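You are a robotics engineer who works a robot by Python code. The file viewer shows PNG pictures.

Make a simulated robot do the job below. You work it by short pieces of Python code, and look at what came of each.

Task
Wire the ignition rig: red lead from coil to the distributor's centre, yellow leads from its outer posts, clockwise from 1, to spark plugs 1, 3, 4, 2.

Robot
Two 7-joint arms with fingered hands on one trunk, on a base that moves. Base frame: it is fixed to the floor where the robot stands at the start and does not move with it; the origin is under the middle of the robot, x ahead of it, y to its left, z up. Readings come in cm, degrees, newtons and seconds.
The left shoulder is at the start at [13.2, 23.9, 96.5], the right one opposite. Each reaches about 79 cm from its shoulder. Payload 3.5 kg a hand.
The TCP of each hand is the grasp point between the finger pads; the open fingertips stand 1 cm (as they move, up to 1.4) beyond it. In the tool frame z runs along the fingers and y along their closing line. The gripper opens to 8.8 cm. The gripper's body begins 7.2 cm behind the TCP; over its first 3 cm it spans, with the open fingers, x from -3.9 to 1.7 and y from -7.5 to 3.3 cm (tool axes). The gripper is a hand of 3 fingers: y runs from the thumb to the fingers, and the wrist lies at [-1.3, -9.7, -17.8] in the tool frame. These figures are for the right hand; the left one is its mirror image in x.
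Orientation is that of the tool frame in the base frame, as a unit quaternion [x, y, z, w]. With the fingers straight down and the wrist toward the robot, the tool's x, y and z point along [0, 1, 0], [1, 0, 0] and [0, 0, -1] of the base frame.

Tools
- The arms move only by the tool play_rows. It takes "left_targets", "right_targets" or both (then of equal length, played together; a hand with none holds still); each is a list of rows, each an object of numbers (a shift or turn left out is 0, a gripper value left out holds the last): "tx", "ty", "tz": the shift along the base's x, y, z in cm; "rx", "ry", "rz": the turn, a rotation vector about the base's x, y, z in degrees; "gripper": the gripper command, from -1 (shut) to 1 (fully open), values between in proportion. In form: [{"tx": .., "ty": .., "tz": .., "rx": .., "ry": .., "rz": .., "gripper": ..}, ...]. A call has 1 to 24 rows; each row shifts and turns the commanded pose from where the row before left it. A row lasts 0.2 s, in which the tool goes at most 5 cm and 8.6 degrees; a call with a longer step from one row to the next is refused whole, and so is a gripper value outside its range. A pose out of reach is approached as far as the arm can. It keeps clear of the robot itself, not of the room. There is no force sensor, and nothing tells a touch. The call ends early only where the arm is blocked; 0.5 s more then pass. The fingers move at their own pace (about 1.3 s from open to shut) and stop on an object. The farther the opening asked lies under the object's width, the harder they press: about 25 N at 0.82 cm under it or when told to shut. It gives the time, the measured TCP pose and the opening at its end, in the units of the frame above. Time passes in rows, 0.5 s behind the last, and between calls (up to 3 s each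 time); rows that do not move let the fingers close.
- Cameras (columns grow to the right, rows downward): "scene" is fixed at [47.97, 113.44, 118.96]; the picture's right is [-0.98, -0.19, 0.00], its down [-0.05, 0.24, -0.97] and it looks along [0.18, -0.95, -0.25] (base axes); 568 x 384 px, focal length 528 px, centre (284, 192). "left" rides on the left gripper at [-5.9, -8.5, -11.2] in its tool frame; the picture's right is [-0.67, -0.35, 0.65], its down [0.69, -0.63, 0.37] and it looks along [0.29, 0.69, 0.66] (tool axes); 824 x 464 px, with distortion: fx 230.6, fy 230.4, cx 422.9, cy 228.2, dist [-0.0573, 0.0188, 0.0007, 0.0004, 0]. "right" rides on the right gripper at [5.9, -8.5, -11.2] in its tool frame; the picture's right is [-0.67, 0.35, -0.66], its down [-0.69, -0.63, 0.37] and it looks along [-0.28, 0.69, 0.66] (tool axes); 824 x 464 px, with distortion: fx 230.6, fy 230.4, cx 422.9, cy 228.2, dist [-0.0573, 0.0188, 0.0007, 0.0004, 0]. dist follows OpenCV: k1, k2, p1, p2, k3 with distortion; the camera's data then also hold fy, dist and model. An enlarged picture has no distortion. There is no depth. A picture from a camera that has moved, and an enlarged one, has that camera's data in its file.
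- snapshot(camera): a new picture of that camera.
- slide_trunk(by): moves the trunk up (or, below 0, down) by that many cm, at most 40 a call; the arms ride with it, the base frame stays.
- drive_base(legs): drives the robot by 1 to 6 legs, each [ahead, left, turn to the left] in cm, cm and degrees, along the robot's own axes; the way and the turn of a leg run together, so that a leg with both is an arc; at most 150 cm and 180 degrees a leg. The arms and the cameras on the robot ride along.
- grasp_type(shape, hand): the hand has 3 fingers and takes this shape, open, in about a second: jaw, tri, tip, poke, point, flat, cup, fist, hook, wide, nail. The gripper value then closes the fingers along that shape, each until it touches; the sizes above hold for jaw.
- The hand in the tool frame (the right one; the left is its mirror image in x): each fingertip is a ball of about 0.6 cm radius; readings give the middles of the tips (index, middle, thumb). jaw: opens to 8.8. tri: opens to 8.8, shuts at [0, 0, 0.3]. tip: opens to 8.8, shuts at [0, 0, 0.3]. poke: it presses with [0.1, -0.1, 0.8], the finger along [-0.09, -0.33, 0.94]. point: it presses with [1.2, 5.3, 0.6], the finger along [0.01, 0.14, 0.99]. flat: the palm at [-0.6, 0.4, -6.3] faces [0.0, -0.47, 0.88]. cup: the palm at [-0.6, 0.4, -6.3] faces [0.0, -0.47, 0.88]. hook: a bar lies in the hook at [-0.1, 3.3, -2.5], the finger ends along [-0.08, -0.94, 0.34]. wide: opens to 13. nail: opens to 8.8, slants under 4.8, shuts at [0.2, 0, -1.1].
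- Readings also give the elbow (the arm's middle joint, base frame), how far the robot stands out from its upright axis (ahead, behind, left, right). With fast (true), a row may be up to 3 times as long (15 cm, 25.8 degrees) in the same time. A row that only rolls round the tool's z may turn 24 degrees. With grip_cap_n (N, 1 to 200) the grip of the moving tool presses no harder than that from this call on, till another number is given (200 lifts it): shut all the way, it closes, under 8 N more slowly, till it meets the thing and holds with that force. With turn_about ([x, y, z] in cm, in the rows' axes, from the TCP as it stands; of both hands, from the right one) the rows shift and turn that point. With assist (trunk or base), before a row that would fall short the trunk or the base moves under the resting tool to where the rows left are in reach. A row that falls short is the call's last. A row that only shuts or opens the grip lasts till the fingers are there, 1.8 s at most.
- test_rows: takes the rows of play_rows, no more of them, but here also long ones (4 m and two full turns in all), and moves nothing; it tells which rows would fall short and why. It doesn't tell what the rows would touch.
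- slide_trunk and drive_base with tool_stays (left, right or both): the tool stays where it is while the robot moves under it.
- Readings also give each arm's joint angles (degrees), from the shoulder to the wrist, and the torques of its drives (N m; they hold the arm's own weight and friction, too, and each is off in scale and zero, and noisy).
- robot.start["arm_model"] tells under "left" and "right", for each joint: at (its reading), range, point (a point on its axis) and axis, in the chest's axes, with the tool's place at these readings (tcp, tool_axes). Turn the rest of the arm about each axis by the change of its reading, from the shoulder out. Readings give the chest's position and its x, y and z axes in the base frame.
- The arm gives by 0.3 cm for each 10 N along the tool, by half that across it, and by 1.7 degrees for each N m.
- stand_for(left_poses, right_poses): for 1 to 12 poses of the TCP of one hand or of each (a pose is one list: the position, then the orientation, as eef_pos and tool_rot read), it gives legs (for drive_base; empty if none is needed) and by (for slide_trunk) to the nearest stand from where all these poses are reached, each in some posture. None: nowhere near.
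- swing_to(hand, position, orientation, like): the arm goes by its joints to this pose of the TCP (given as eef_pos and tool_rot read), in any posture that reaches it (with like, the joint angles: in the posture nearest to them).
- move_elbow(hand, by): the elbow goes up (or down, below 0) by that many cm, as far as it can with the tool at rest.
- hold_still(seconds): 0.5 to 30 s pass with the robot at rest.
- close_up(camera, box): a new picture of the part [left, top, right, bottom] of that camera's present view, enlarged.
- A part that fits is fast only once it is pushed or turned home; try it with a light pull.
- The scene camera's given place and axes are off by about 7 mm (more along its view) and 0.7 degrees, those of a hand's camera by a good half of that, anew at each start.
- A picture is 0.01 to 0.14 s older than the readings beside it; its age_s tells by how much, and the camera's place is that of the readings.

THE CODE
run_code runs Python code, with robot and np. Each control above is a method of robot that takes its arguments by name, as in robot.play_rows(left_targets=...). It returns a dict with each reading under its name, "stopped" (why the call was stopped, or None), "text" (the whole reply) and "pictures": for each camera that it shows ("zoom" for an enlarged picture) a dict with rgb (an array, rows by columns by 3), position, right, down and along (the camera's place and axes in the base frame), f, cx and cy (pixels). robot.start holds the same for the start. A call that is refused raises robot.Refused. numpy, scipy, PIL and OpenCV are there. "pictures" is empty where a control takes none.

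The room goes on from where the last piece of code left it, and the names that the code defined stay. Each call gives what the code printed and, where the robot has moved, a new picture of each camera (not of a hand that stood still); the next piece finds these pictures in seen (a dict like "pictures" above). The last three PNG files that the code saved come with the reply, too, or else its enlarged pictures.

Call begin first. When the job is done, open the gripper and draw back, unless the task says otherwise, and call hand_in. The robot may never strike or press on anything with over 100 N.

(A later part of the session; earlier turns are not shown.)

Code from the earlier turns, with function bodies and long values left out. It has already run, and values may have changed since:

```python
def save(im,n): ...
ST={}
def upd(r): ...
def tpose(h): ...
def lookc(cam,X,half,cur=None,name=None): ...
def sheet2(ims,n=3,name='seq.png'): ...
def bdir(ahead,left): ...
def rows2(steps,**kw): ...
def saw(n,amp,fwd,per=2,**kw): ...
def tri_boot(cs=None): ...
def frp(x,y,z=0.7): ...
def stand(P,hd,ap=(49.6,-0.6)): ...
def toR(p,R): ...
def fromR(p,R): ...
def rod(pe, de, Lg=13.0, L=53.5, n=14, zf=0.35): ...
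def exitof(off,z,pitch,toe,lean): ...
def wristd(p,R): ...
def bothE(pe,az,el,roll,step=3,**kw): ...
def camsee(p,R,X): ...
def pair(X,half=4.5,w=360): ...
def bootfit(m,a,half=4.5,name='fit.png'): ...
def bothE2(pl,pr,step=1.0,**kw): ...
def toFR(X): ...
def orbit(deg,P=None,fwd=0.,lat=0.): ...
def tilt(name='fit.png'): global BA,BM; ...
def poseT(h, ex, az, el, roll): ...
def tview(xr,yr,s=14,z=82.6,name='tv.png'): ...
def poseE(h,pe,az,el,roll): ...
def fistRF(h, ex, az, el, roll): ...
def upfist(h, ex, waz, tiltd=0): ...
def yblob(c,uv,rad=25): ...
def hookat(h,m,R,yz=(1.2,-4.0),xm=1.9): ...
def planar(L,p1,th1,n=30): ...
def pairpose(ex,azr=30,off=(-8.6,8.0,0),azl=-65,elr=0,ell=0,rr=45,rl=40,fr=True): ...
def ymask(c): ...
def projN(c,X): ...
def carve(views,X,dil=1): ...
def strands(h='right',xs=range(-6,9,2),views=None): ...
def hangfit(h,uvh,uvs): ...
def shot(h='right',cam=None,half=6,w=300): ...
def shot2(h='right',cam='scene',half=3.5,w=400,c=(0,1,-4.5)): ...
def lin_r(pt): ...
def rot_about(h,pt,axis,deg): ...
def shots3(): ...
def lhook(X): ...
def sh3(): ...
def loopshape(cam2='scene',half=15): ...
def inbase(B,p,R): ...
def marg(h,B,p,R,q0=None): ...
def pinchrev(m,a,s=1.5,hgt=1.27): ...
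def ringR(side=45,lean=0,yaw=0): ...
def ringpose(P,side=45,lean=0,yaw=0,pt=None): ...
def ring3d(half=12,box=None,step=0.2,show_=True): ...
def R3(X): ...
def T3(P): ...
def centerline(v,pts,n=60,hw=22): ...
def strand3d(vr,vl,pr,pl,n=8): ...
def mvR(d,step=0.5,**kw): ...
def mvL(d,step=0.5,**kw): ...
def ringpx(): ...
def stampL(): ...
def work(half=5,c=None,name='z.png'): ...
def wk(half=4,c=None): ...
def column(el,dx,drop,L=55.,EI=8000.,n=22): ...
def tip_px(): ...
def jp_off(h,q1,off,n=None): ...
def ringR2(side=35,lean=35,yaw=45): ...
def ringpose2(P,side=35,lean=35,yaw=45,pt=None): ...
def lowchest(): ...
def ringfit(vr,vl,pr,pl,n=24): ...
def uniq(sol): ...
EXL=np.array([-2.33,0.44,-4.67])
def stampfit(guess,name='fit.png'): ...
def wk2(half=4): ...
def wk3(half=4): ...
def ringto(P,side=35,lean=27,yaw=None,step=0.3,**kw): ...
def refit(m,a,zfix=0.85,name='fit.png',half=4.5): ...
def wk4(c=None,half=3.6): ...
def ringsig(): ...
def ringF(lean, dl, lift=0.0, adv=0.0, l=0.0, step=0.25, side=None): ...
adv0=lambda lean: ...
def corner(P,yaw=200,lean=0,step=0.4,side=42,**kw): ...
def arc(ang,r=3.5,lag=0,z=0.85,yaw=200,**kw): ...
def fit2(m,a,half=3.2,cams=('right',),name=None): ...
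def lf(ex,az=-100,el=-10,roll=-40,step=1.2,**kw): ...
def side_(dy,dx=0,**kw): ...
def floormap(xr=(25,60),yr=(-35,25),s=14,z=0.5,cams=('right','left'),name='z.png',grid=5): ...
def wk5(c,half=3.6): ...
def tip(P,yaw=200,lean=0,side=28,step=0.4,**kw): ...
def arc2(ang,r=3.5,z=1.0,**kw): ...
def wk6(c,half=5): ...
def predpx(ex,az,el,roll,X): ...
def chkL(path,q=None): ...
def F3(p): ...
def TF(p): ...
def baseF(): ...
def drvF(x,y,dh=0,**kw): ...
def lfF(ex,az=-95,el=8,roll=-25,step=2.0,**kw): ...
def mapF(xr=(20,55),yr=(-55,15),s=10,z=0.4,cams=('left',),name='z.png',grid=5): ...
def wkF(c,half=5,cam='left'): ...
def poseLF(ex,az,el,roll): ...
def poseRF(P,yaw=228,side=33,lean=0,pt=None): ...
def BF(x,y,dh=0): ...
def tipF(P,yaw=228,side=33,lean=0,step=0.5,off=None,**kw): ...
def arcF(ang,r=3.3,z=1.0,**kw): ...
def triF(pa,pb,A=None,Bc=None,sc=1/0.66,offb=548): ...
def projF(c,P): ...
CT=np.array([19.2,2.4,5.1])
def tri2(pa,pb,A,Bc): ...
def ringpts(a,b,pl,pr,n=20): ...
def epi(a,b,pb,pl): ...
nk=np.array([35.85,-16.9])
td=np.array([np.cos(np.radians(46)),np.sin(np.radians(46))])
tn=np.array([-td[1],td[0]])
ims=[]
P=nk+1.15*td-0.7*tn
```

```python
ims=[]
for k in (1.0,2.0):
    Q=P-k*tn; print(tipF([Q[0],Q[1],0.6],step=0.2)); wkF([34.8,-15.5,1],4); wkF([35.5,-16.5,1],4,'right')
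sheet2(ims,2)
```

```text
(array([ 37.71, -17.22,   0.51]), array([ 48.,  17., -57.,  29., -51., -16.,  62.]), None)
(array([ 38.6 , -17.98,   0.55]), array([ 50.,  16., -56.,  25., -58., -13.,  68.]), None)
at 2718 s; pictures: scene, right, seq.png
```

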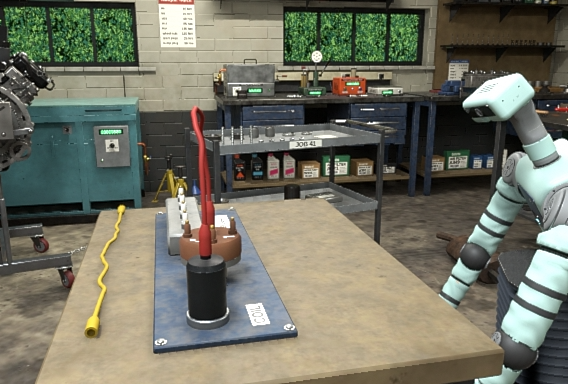

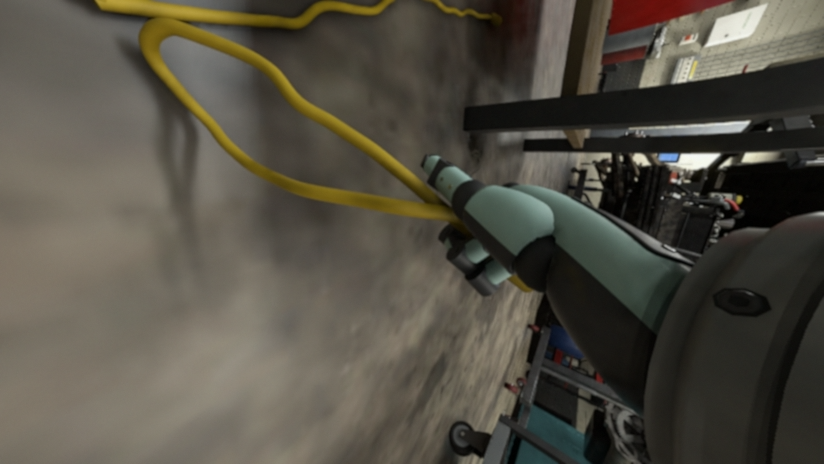

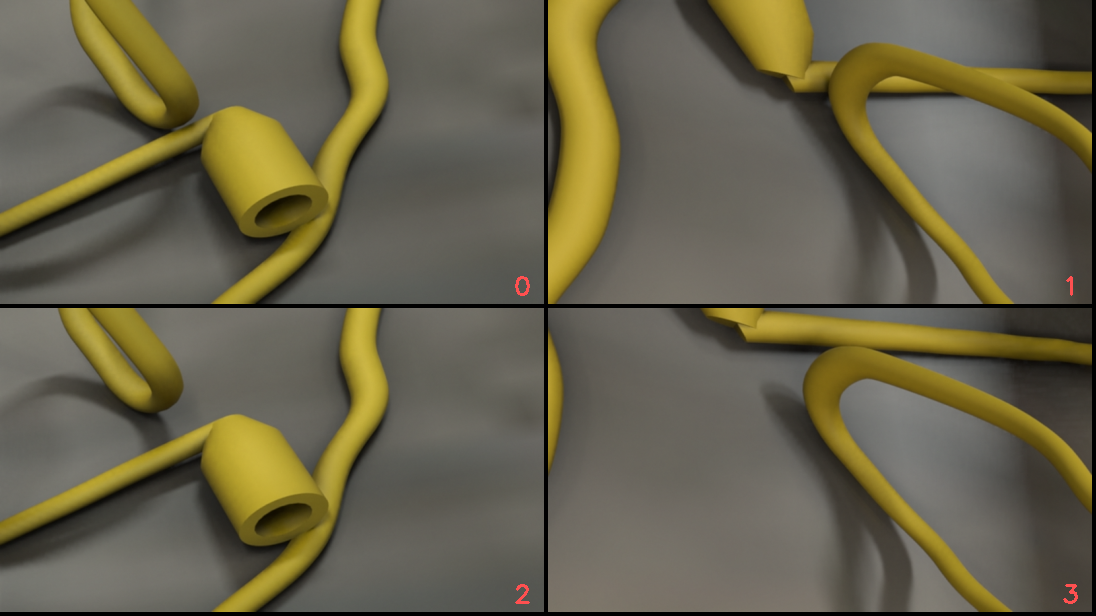

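```python
ims=[]
print(tipF([38,-19,2.5],yaw=215,side=28,step=0.6))
print(tipF([36.0,-20.5,2.0],yaw=188,side=25,step=0.8)); print(tipF([35.6,-20.5,0.8],yaw=188,side=25,step=0.4)); wkF([33,-18,1],7)
for x in (33,30.5):
    print(tipF([x,-20.5,0.75],yaw=188,side=25,step=0.3)); wkF([33,-18,1],7)
sheet2(ims,2)
mapF(cams=('left',),xr=(26,44),yr=(-34,-4),s=28,z=0.4,grid=2)
```

```text
(array([ 38.  , -19.27,   2.61]), array([ 37.,  24., -48.,  54., -28., -38.,  47.]), None)
(array([ 35.98, -20.61,   1.99]), array([ 27.,  16., -33.,  58., -31., -57.,  62.]), None)
(array([ 35.7 , -20.42,   0.81]), array([ 28.,  15., -34.,  52., -34., -56.,  66.]), None)
(array([ 32.96, -20.48,   0.82]), array([ 25.,  16., -36.,  56., -33., -58.,  68.]), None)
(array([ 30.53, -20.39,   0.82]), array([ 21.,  17., -37.,  58., -36., -58.,  70.]), None)
at 2729 s; pictures: scene, right, seq.png, z.png
```

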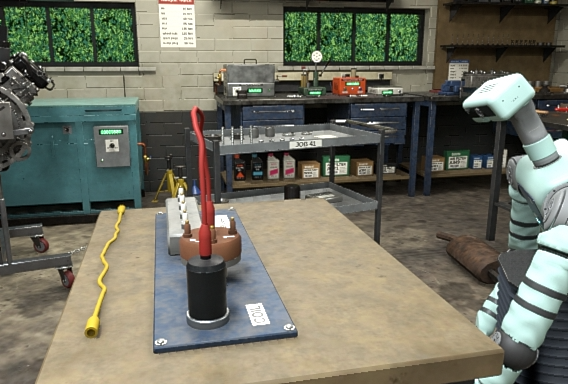

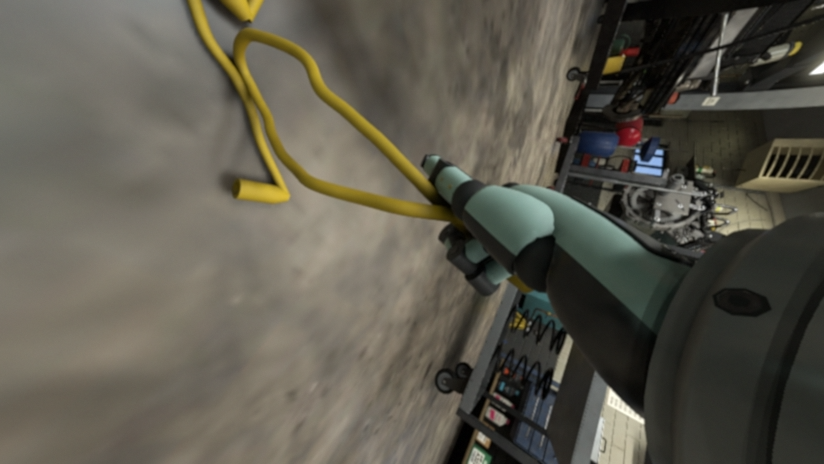

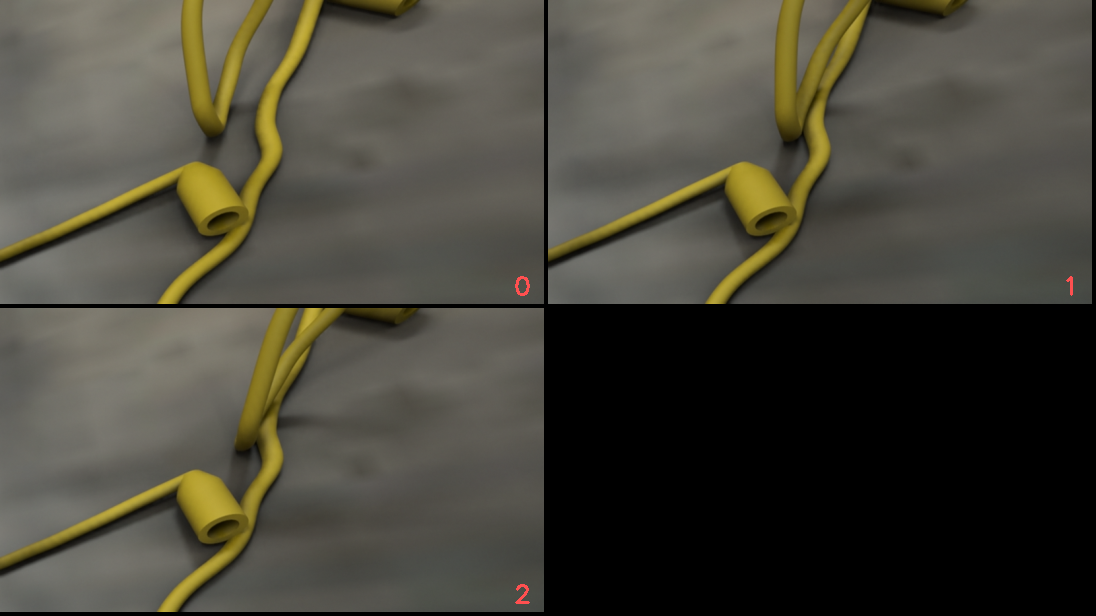

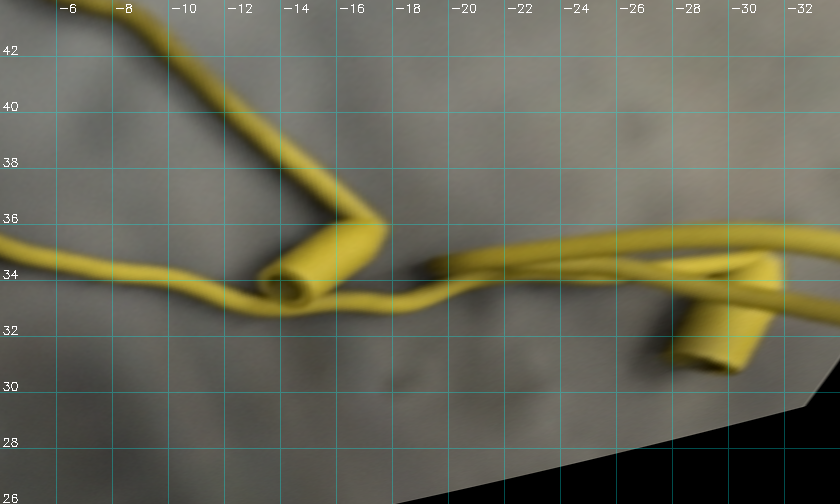

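```python
print(tipF([35.5,-20.5,0.9],yaw=188,side=25,step=0.6)); print(tipF([38,-21,6],yaw=195,side=28,step=1.0))
q0=ST['right_joint angles']
for bx in (-1.5,-6):
  for yaw,side,lean in [(120,20,15),(135,22,10),(150,25,10),(165,25,10),(180,25,10),(290,22,-10),(300,22,-20),(320,22,-20)]:
    p,R=poseRF([33.3,-12.5,0.5],yaw,side,lean); print(bx,yaw,side,lean,'tcp',F3(p).round(),'cam',F3(p+R@np.array([5.9,-8.5,-11.2])).round(),'wrist',F3(p+R@np.array([-1.3,-9.7,-17.8])).round(),marg('right',BF(bx,-3.4),p,R,q0=q0))
```

```text
(array([ 35.55, -20.39,   0.81]), array([ 28.,  15., -35.,  53., -33., -56.,  66.]), None)
(array([ 37.76, -21.14,   6.02]), array([ 26.,  24., -34.,  71., -19., -56.,  48.]), None)
-1.5 120 20 15 tcp [ 28. -23.  17.] cam [ 35. -12.  24.] wrist [ 37. -16.  33.] ([40, -2, -12, 31, 5, -88, 96], np.float64(0.0), 21)
-1.5 135 22 10 tcp [ 29. -24.  17.] cam [ 33. -11.  24.] wrist [ 34. -13.  34.] ([37, -1, -21, 36, -3, -87, 95], np.float64(0.0), 22)
-1.5 150 25 10 tcp [ 32. -25.  16.] cam [ 32. -12.  24.] wrist [ 34. -15.  33.] ([36, 3, -30, 39, -6, -80, 86], np.float64(0.0), 26)
-1.5 165 25 10 tcp [ 35. -25.  16.] cam [ 32. -12.  24.] wrist [ 34. -14.  33.] ([38, 5, -37, 38, -8, -74, 78], np.float64(0.0), 28)
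-1.5 180 25 10 tcp [ 38. -24.  16.] cam [ 32. -13.  24.] wrist [ 35. -14.  33.] ([41, 6, -44, 36, -11, -68, 69], np.float64(0.0), 29)
-1.5 290 22 -10 tcp [ 44. -10.  17.] cam [ 36. -22.  22.] wrist [ 37. -22.  32.] ([43, 11, -41, 28, -53, 35, -28], np.float64(0.0), 26)
-1.5 300 22 -20 tcp [ 44. -10.  17.] cam [ 39. -24.  20.] wrist [ 41. -26.  30.] ([54, 7, -37, 3, -62, 65, -43], np.float64(2.9), 1)
-1.5 320 22 -20 tcp [43. -7. 17.] cam [ 43. -22.  20.] wrist [ 45. -22.  30.] ([53, 13, -58, 23, -65, 62, -31], np.float64(4.6), 21)
-6 120 20 15 tcp [ 28. -23.  17.] cam [ 35. -12.  24.] wrist [ 37. -16.  33.] ([57, -2, -16, 6, 8, -76, 95], np.float64(1.1), 4)
-6 135 22 10 tcp [ 29. -24.  17.] cam [ 33. -11.  24.] wrist [ 34. -13.  34.] ([53, -5, -3, 11, -21, -74, 92], np.float64(0.1), 9)
-6 150 25 10 tcp [ 32. -25.  16.] cam [ 32. -12.  24.] wrist [ 34. -15.  33.] ([47, 1, -30, 23, -4, -73, 85], np.float64(0.0), 21)
-6 165 25 10 tcp [ 35. -25.  16.] cam [ 32. -12.  24.] wrist [ 34. -14.  33.] ([51, 1, -38, 18, -7, -64, 77], np.float64(0.0), 16)
-6 180 25 10 tcp [ 38. -24.  16.] cam [ 32. -13.  24.] wrist [ 35. -14.  33.] ([54, -2, -30, 11, -27, -53, 67], np.float64(0.1), 9)
-6 290 22 -10 tcp [ 44. -10.  17.] cam [ 36. -22.  22.] wrist [ 37. -22.  32.] ([53, 4, -27, 9, -62, 45, -36], np.float64(1.7), 7)
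-6 300 22 -20 tcp [ 44. -10.  17.] cam [ 39. -24.  20.] wrist [ 41. -26.  30.] ([57, 7, -35, 3, -65, 64, -39], np.float64(4.8), 1)
-6 320 22 -20 tcp [43. -7. 17.] cam [ 43. -22.  20.] wrist [ 45. -22.  30.] ([56, 14, -57, 23, -65, 63, -29], np.float64(6.5), 21)
at 2733 s; pictures: scene, right
```

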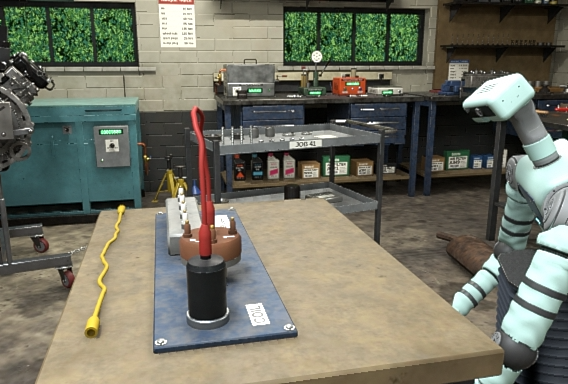

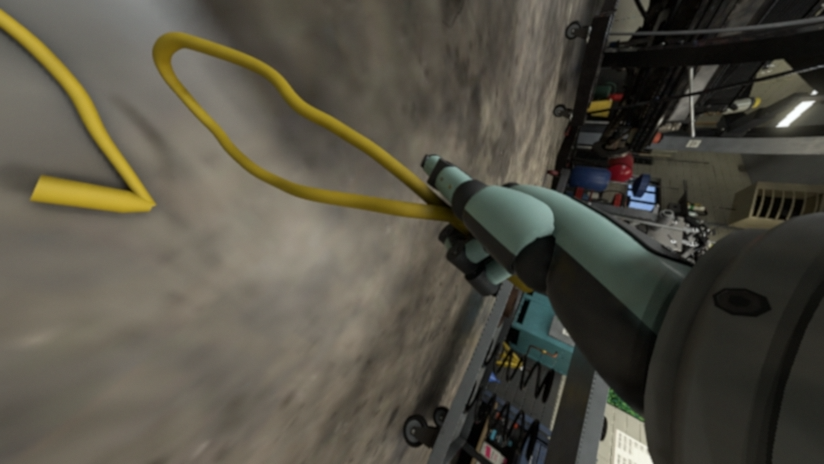

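```python
ims=[]
lfF((34,9,21),-100,8,-35,step=1.0)
drvF(-13.5,-3.4); p,R=tpose('left'); print('L',F3(p+R@EXL))
lfF((21.5,11.5,21),-85,8,-35,step=0.6); wkF([33,-18,1],8)
lfF((21,13.3,21),-85,8,-35,step=0.4); wkF([33,-18,1],8)
sheet2(ims,2)
mapF(cams=('left',),xr=(24,44),yr=(-34,-4),s=26,z=0.4,grid=2)
```

```text
L [33.91  8.96 21.17] [ 34.  28. -70.  64. -29. -32. 114.] None
base [-31.  -12.9 -25.5] None
baseF (array([-13.53,  -3.11]), 0.0)
L [21.98  8.92 21.16]
L [21.52 11.49 20.83] [ 27.  26. -61.  64. -31. -38. 122.] None
L [21.08 13.25 21.17] [ 26.  29. -60.  66. -32. -37. 123.] None
at 2740 s; pictures: scene, right, left, seq.png, z.png
```

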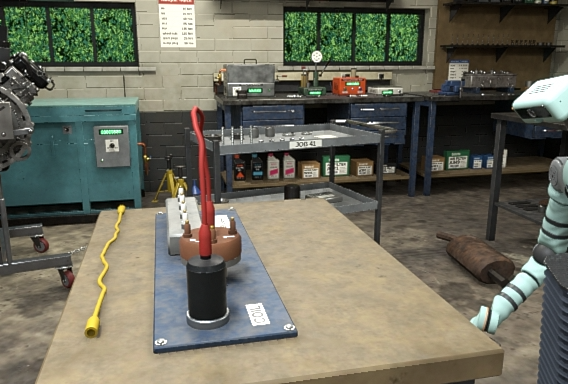

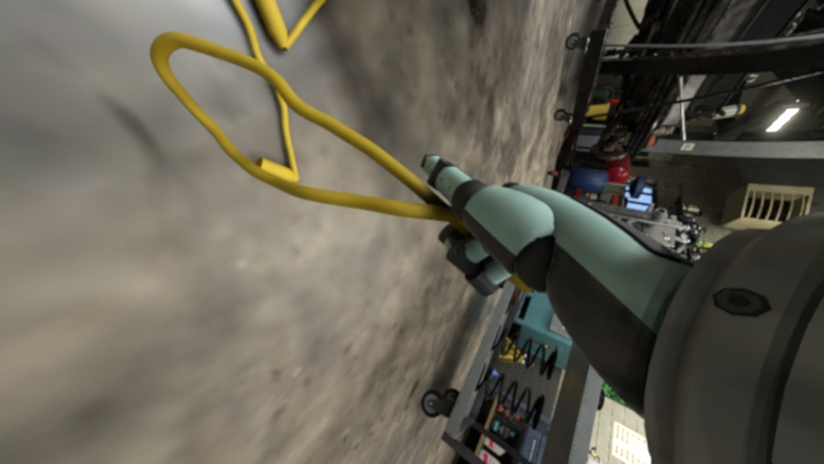

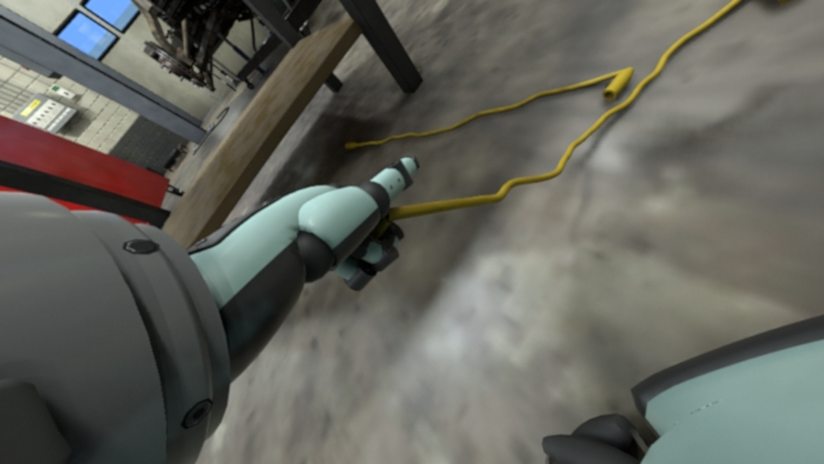

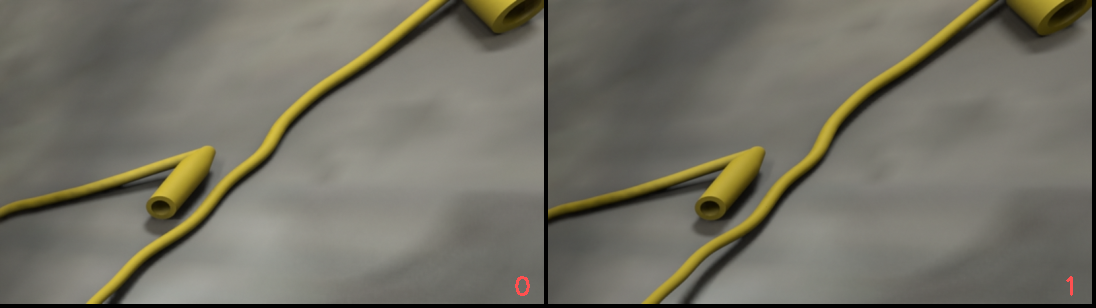

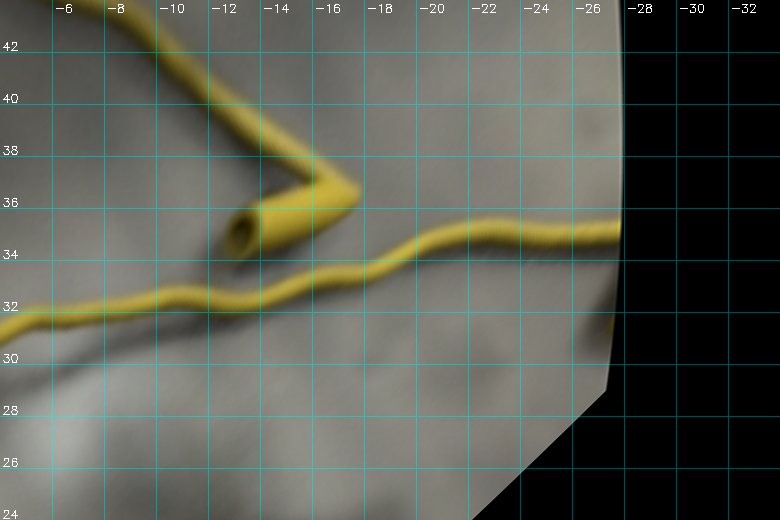

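```python
print(tipF([28,-15,7],yaw=195,side=28,step=1.0)); robot.hold_still(seconds=0.5)
a=lookc('left',TF([34.8,-15,1.2]),4); b=lookc('right',TF([34.8,-15,1.2]),4)
save(np.vstack([a['rgb'],b['rgb']]),'z1.png')
```

```text
(array([ 28.14, -14.91,   7.12]), array([ 29.,  17., -33.,  69., -19., -61.,  46.]), None)
at 2743 s; pictures: scene, right, z1.png
```

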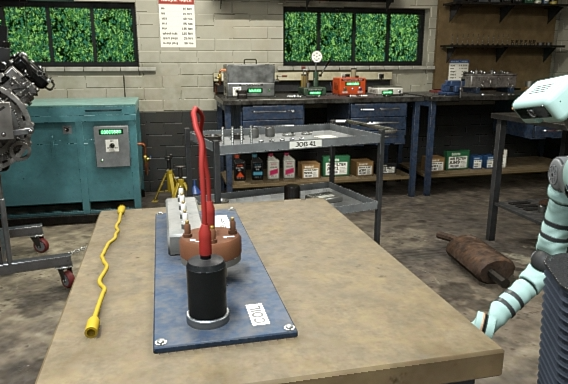

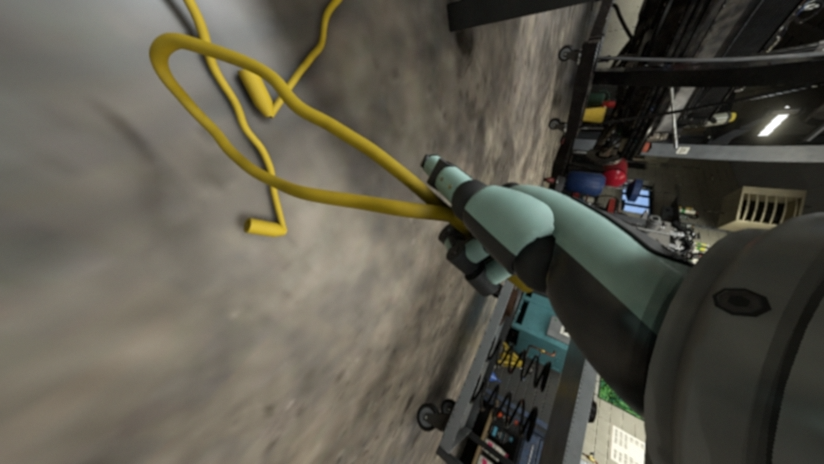

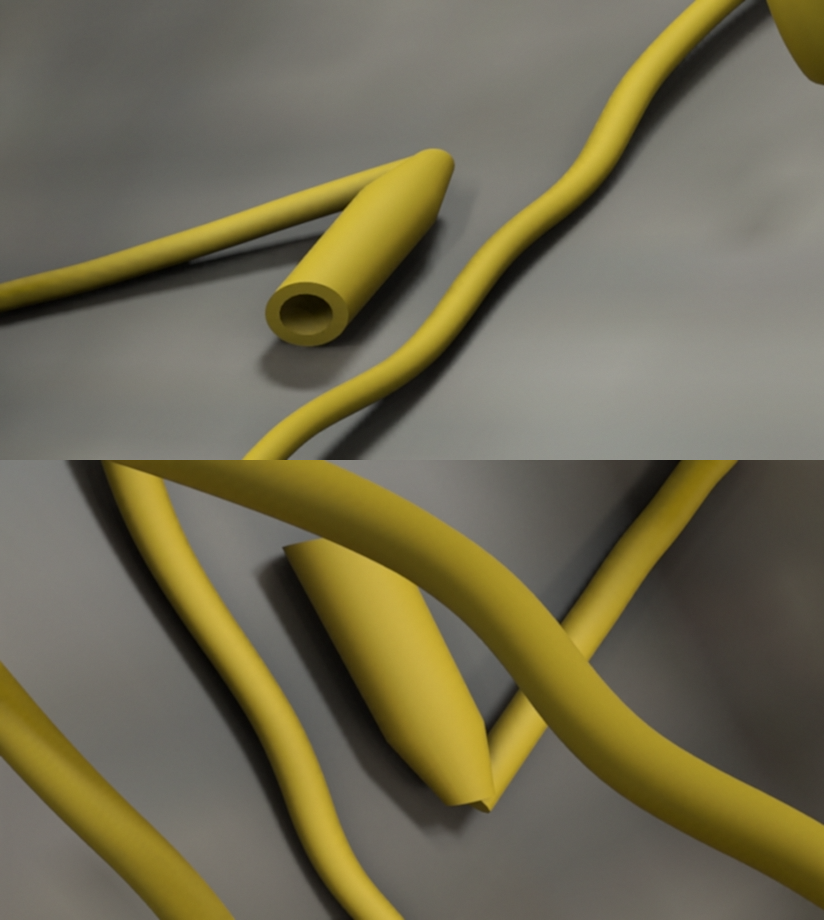

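```python
print(tipF([31.5,-13.5,6],yaw=195,side=28,step=1.0)); robot.hold_still(seconds=0.5)
a=lookc('left',TF([34.8,-15,1.2]),4); b=lookc('right',TF([34.8,-15,1.2]),4)
save(np.vstack([a['rgb'],b['rgb']]),'z1.png')
```

```text
(array([ 31.49, -13.58,   6.06]), array([ 37.,  13., -33.,  58., -20., -58.,  48.]), None)
at 2744 s; pictures: scene, right, z1.png
```

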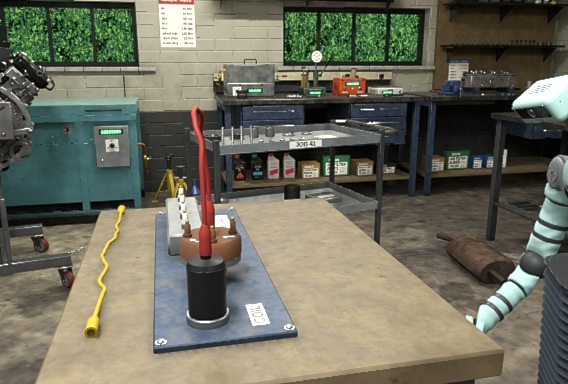

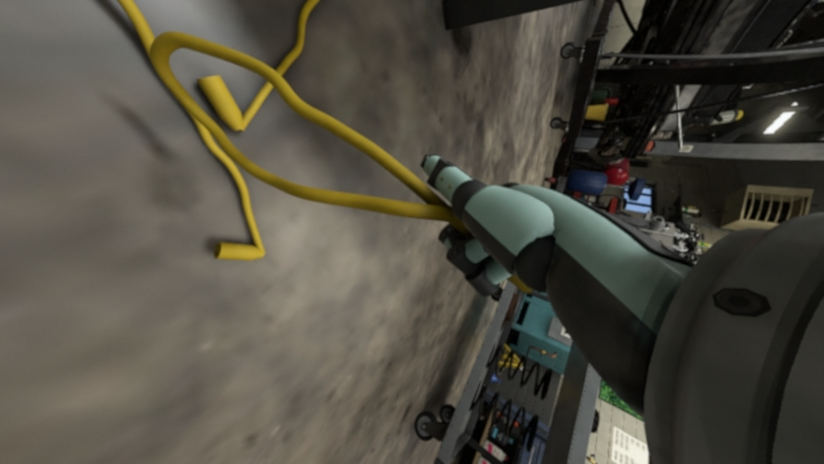

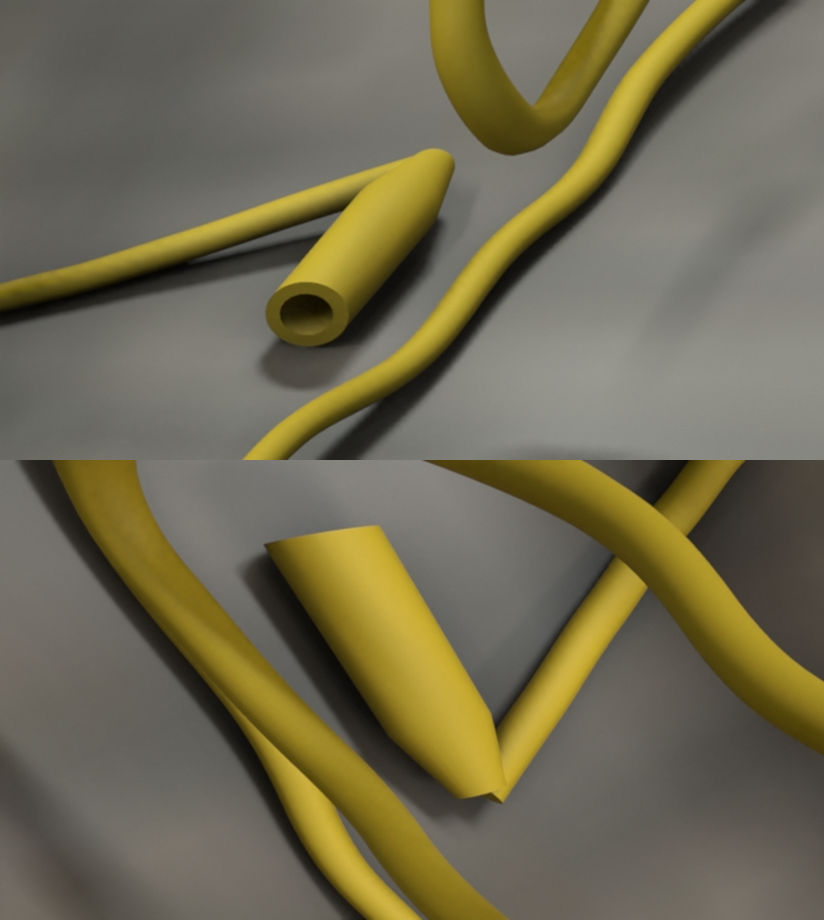

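```python
m=tri2((307,314),(322,76),a,b); n_=tri2((437,165),(482,335),a,b); print(m,n_)
v=m[0]-n_[0]; print('len',np.linalg.norm(v),'tilt',np.degrees(np.arcsin(v[2]/np.linalg.norm(v))),'head',np.degrees(np.arctan2(v[1],v[0])))
Cs=[(250,455),(310,415),(410,365),(470,290),(510,245),(585,180),(620,110),(700,20)]
for pb in [(390,455),(335,400),(305,345),(265,280)]: print('C',epi(a,b,pb,Cs))
As=[(0,298),(120,265),(250,220),(400,168)]
for pb in [(520,295),(580,195),(720,10)]: print('A',epi(a,b,pb,As))
```

```text
(array([ 34.68, -12.95,   0.78]), array([0.07, 0.07])) (array([ 35.9 , -17.02,   0.81]), array([0.09, 0.09]))
len 4.249023417210124 tilt -0.4045371130914634 head 106.68632814324913
C (array([ 34.5 , -19.3 ,  -1.27]), array([0., 0.]), array([570.37, 192.68]))
C (array([ 33.68, -18.16,  -0.14]), array([0., 0.]), array([567.94, 194.78]))
C (array([ 33.48, -17.2 ,  -0.02]), array([0., 0.]), array([534.02, 224.18]))
C (array([ 33.23, -16.14,   0.07]), array([0., 0.]), array([497.03, 259.59]))
A (array([ 36.84, -16.24,   0.74]), array([0., 0.]), array([362.04, 181.16]))
A (array([ 38.45, -14.33,   0.53]), array([0., 0.]), array([226.18, 228.24]))
A (array([ 41.81, -10.61,   0.45]), array([0.28, 0.28]), array([  0., 298.]))
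at 2744 s; pictures: none, as the robot has not moved
```

```python
print(tipF([27,-20,8],yaw=215,side=30,step=1.5))
lfF((22,8,28),-90,8,-30,step=1.5)
lfF((22,2,37),-95,8,-25,step=1.5)
r=robot.slide_trunk(by=22); upd(r); print(r['stopped'],ST['chest position'])
lfF((22,1,60),-95,8,-25,step=1.5)
robot.hold_still(seconds=1)
mapF(cams=('left',),xr=(15,45),yr=(-35,10),s=16)
```

```text
(array([ 26.92, -20.01,   7.76]), array([ 33.,  31., -43.,  72., -12., -43.,  32.]), None)
L [21.85  7.99 27.94] [ 30.  36. -64.  89.  -2. -54. 105.] None
L [22.05  2.11 37.04] [ 33.  35. -64. 109.  19. -78.  98.] None
None [-17.5, -24.44, 104.44]
L [22.06  0.9  60.23] [ 33.  35. -64. 113.  37. -88.  99.] None
at 2755 s; pictures: scene, right, left, z.png
```

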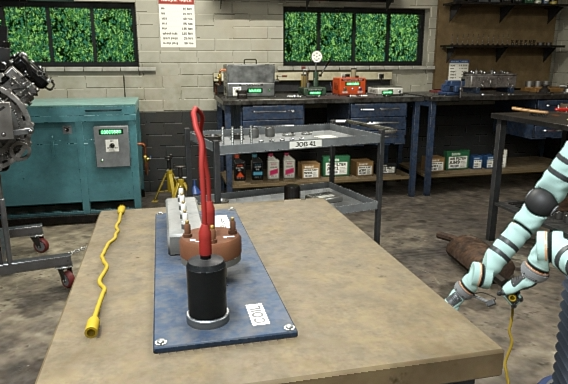

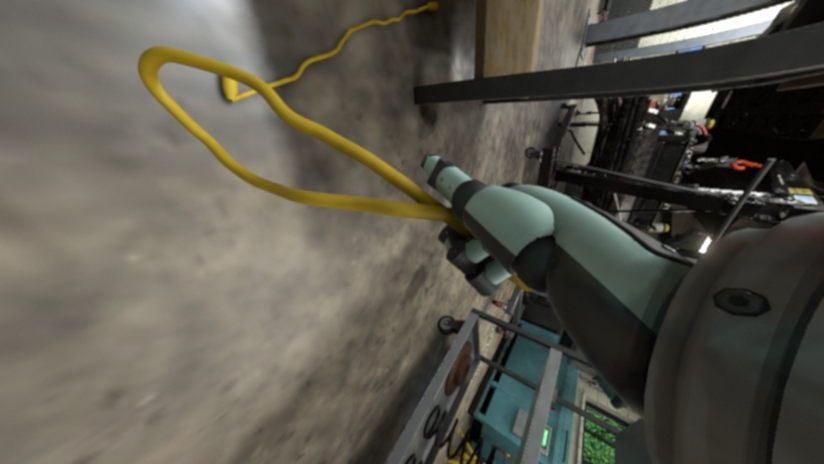

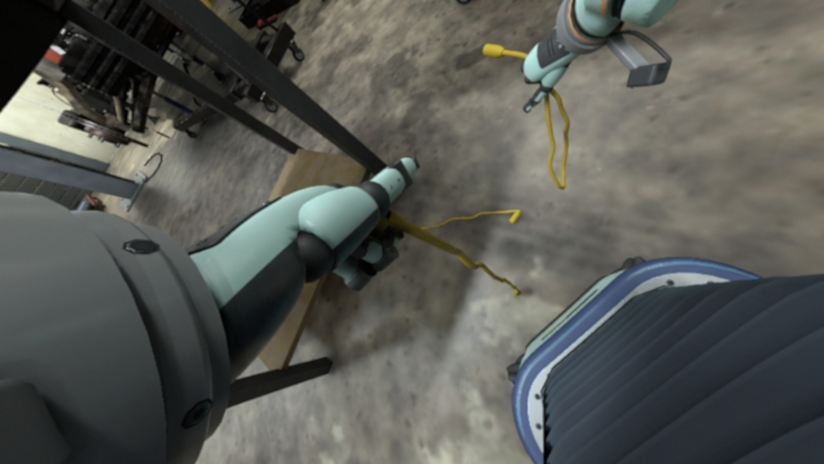

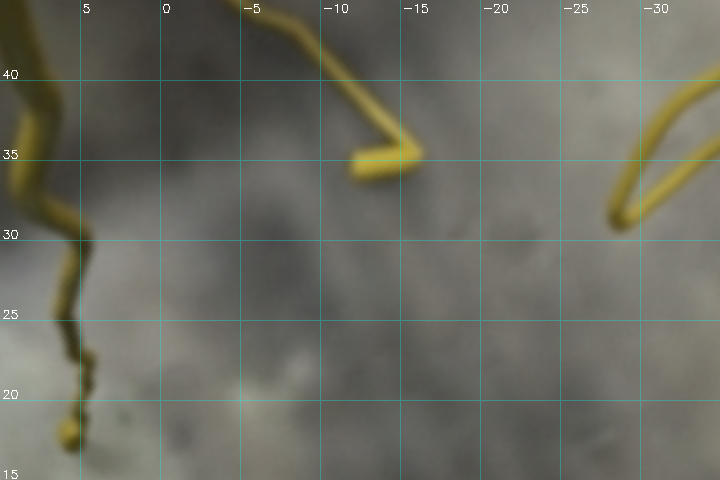

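```python
drvF(-12,-35); drvF(-4,-52)
robot.hold_still(seconds=4); r=robot.hold_still(seconds=0.5); upd(r)
lfF((32,-47,58),-92,5,-28,step=0.6)
lfF((32,-44,54),-92,5,-28,step=0.8)
lfF((32,-38,48),-92,5,-28,step=1.0)
robot.hold_still(seconds=0.5)
mapF(cams=('left',),xr=(20,45),yr=(-65,-10),s=14)
```

```text
base [-43.5 -42.4 -25.4] None
baseF (array([-12.09, -35.11]), 0.1)
base [-43.4 -61.3 -25.4] None
baseF (array([ -3.88, -52.17]), 0.1)
L [ 31.76 -47.    58.02] [ 30.  34. -65. 110.  30. -87. 102.] None
L [ 32.15 -43.89  54.01] [ 30.  37. -67. 104.  25. -76. 100.] None
L [ 32.   -37.95  48.19] [ 29.  40. -70.  92.  16. -56.  97.] None
at 2774 s; pictures: scene, right, left, z.png
```

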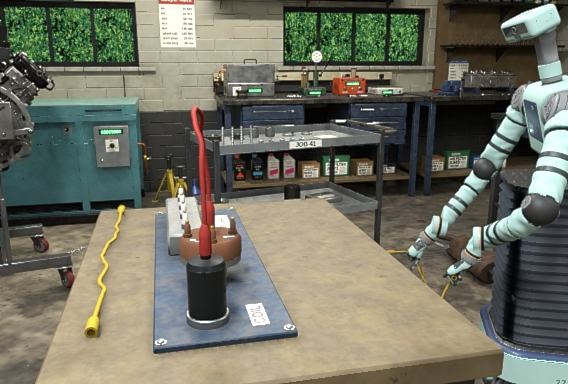

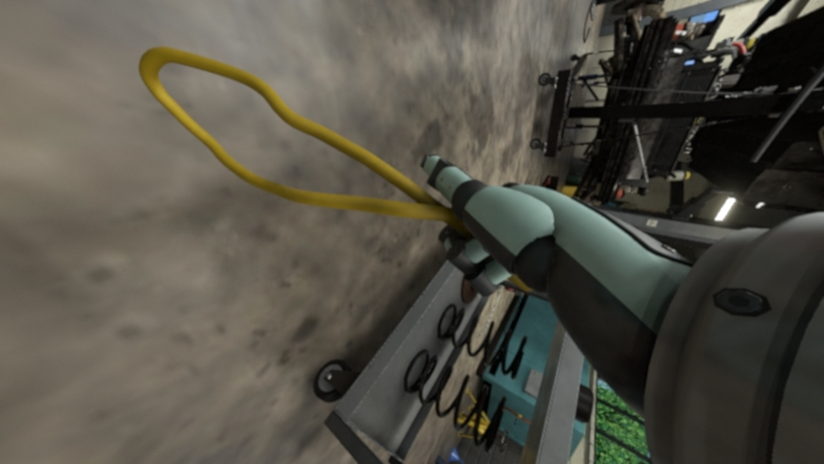

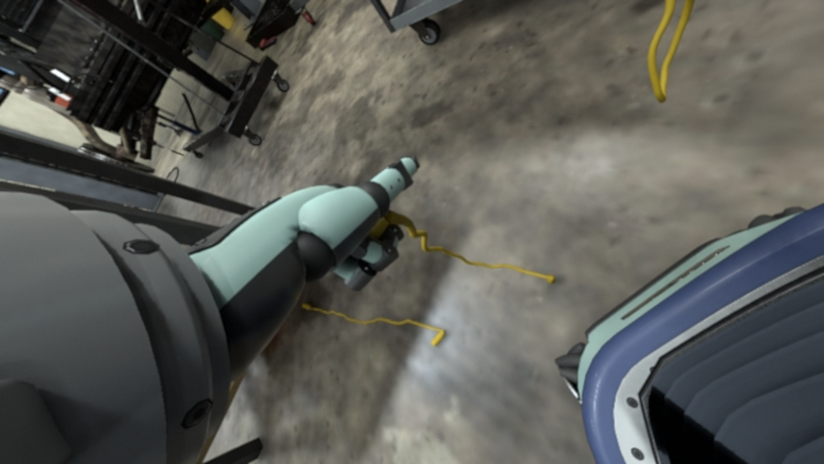

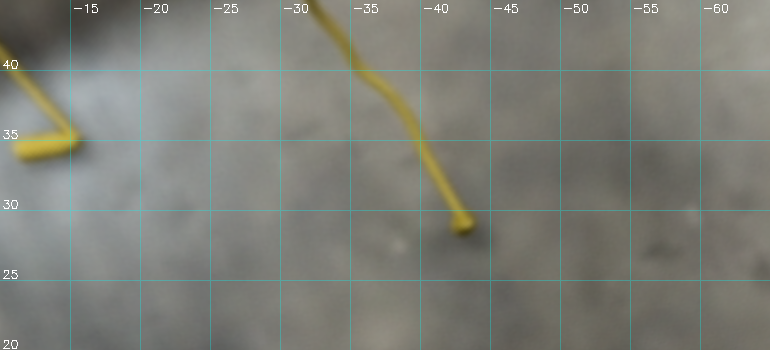

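```python
lfF((31.5,-25,47),-92,5,-28,step=1.2)
r=robot.slide_trunk(by=-25); upd(r); print(r['stopped'],ST['chest position'])
p,R=tpose('left'); print('L',F3(p+R@EXL)); p,R=tpose('right'); print('R',F3(p+R@CT))
drvF(-4,-36); p,R=tpose('left'); print('L',F3(p+R@EXL))
mapF(cams=('left',),xr=(20,45),yr=(-55,0),s=14)
```

```text
L [ 31.45 -25.29  46.97] [ 26.  55. -70.  88.  11. -35.  92.] None
None [-2.65, -73.89, 88.39]
L [ 31.62 -25.14  33.95]
R [ 36.38 -68.8    8.  ]
base [-36.5 -46.8 -25.7] None
baseF (array([ -3.85, -36.15]), -0.2)
L [31.57 -9.26 33.81]
at 2784 s; pictures: scene, right, left, z.png
```

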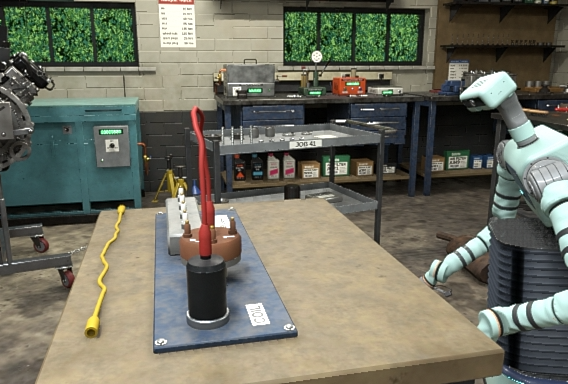

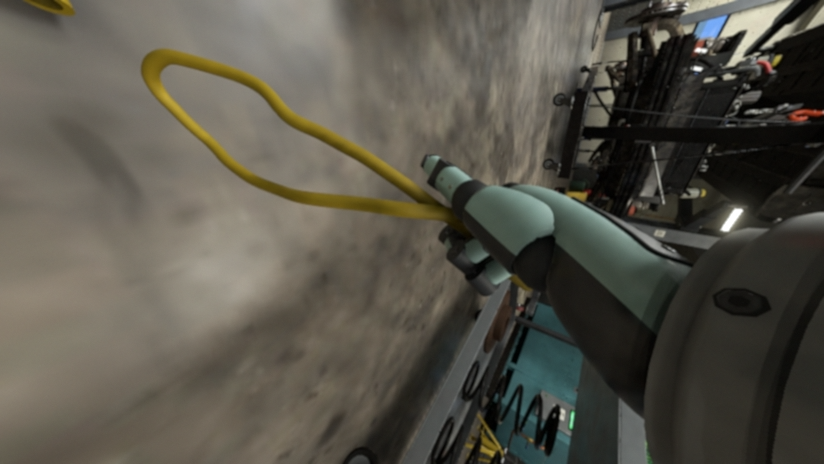

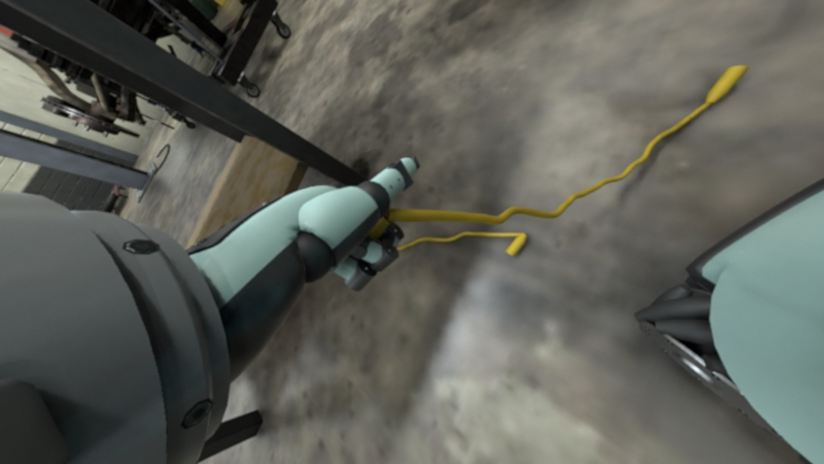

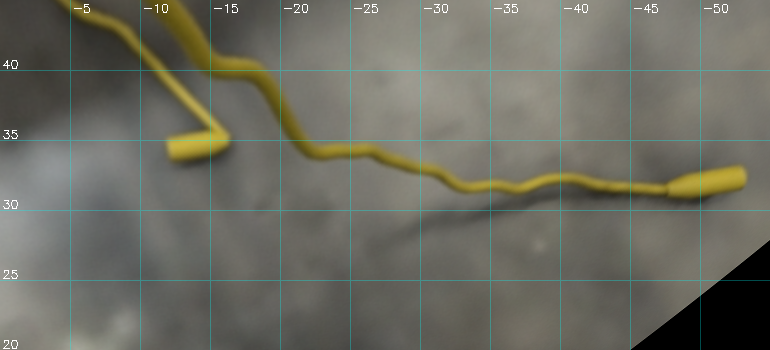

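```python
lfF((29.5,-7,27),-92,8,-33,step=1.2)
lfF((29.2,-6,22),-92,8,-35,step=1.0)
drvF(-4,-25); p,R=tpose('left'); print('L',F3(p+R@EXL))
drvF(-4,-17); p,R=tpose('left'); print('L',F3(p+R@EXL))
p,R=tpose('left'); e=F3(p+R@EXL); lfF(e,-104,12,-35,step=1.0)
mapF(cams=('left',),xr=(22,44),yr=(-42,-2),s=20,grid=2)
```

```text
L [29.3  -7.14 26.95] [  6.  40. -29.  84.   6. -18.  55.] None
L [29.24 -5.9  22.12] [ 12.  34. -29.  65.   0.  -4.  50.] None
base [-31.9 -36.5 -25.2] None
baseF (array([ -4.14, -24.8 ]), 0.3)
L [28.9   5.65 22.02]
base [-28.7 -29.5 -25.6] None
baseF (array([ -4.25, -17.1 ]), -0.1)
L [29.26 13.19 22.06]
L [29.17 13.25 21.95] [ 20.  42. -45.  60.   1.   7.  51.] None
at 2796 s; pictures: scene, right, left, z.png
```

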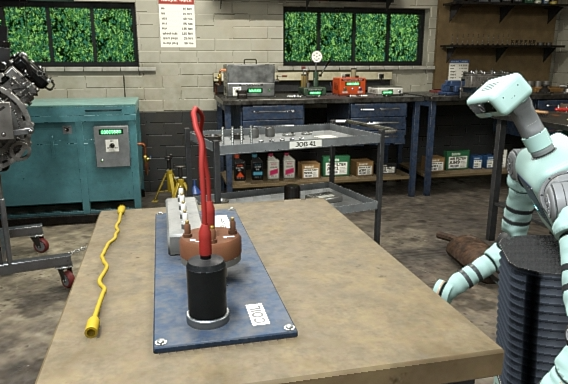

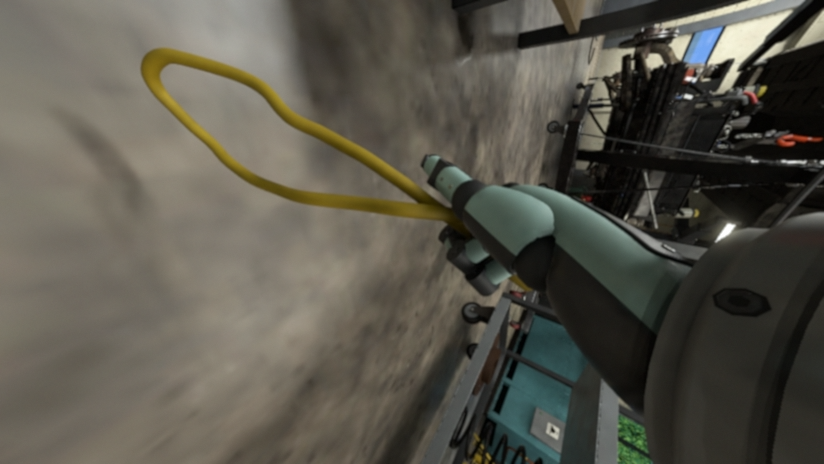

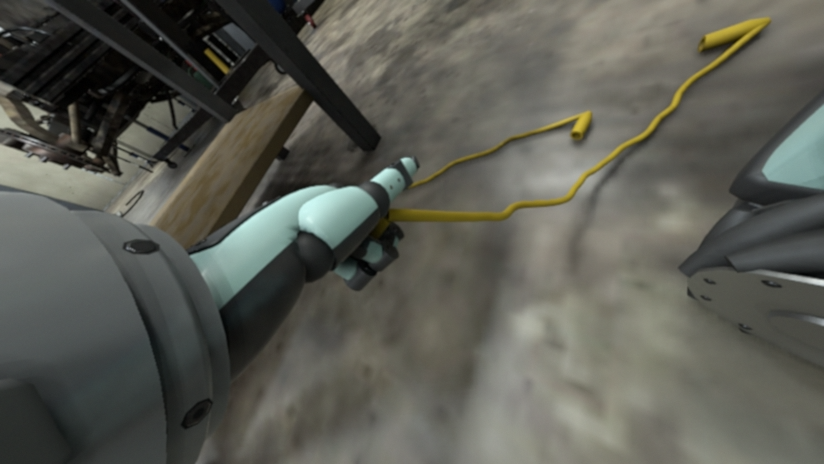

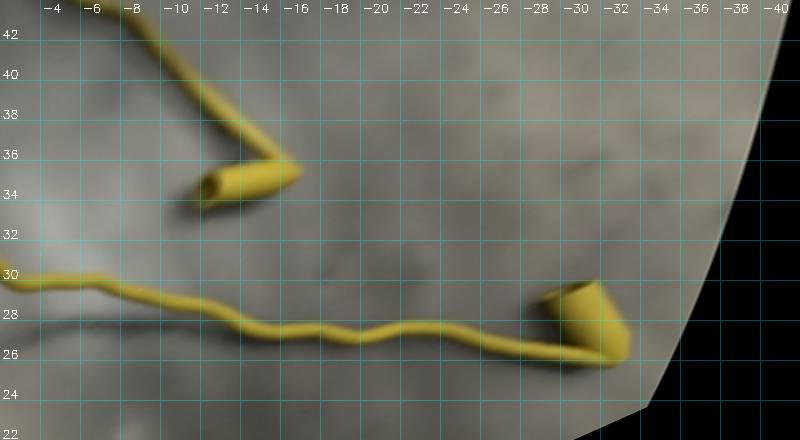

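```python
lfF((35,10,21.5),-104,10,-35,step=1.0)
drvF(-1.5,-4,tool_stays='left')
p,R=tpose('left'); print('L',F3(p+R@EXL),np.round(ST['left_joint angles']))
nk=np.array([35.4,-16.1])
print(arcF(72,3.8,4,yaw=195,side=22,off=0.3,step=1.2)); robot.hold_still(seconds=0.5)
ims=[]; wkF([35,-14,1],5); wkF([35,-14,1],5,'right'); sheet2(ims,2)
mapF(cams=('left','right'),xr=(24,44),yr=(-34,-4),s=22,z=0.6,grid=2)
```

```text
L [35.17 10.04 21.39] [ 29.  39. -50.  56.   4.   1.  54.] None
base [-20.1 -18.6 -25.5] None
baseF (array([-1.25, -3.58]), 0.0)
L [35.09 10.16 21.31] [ 22.  22. -38.  64.  -4. -15.  50.]
(array([ 36.62, -12.57,   3.83]), array([ 35.,  12., -51.,  58., -20., -74.,  67.]), None)
at 2805 s; pictures: scene, right, left, seq.png, z.png
```

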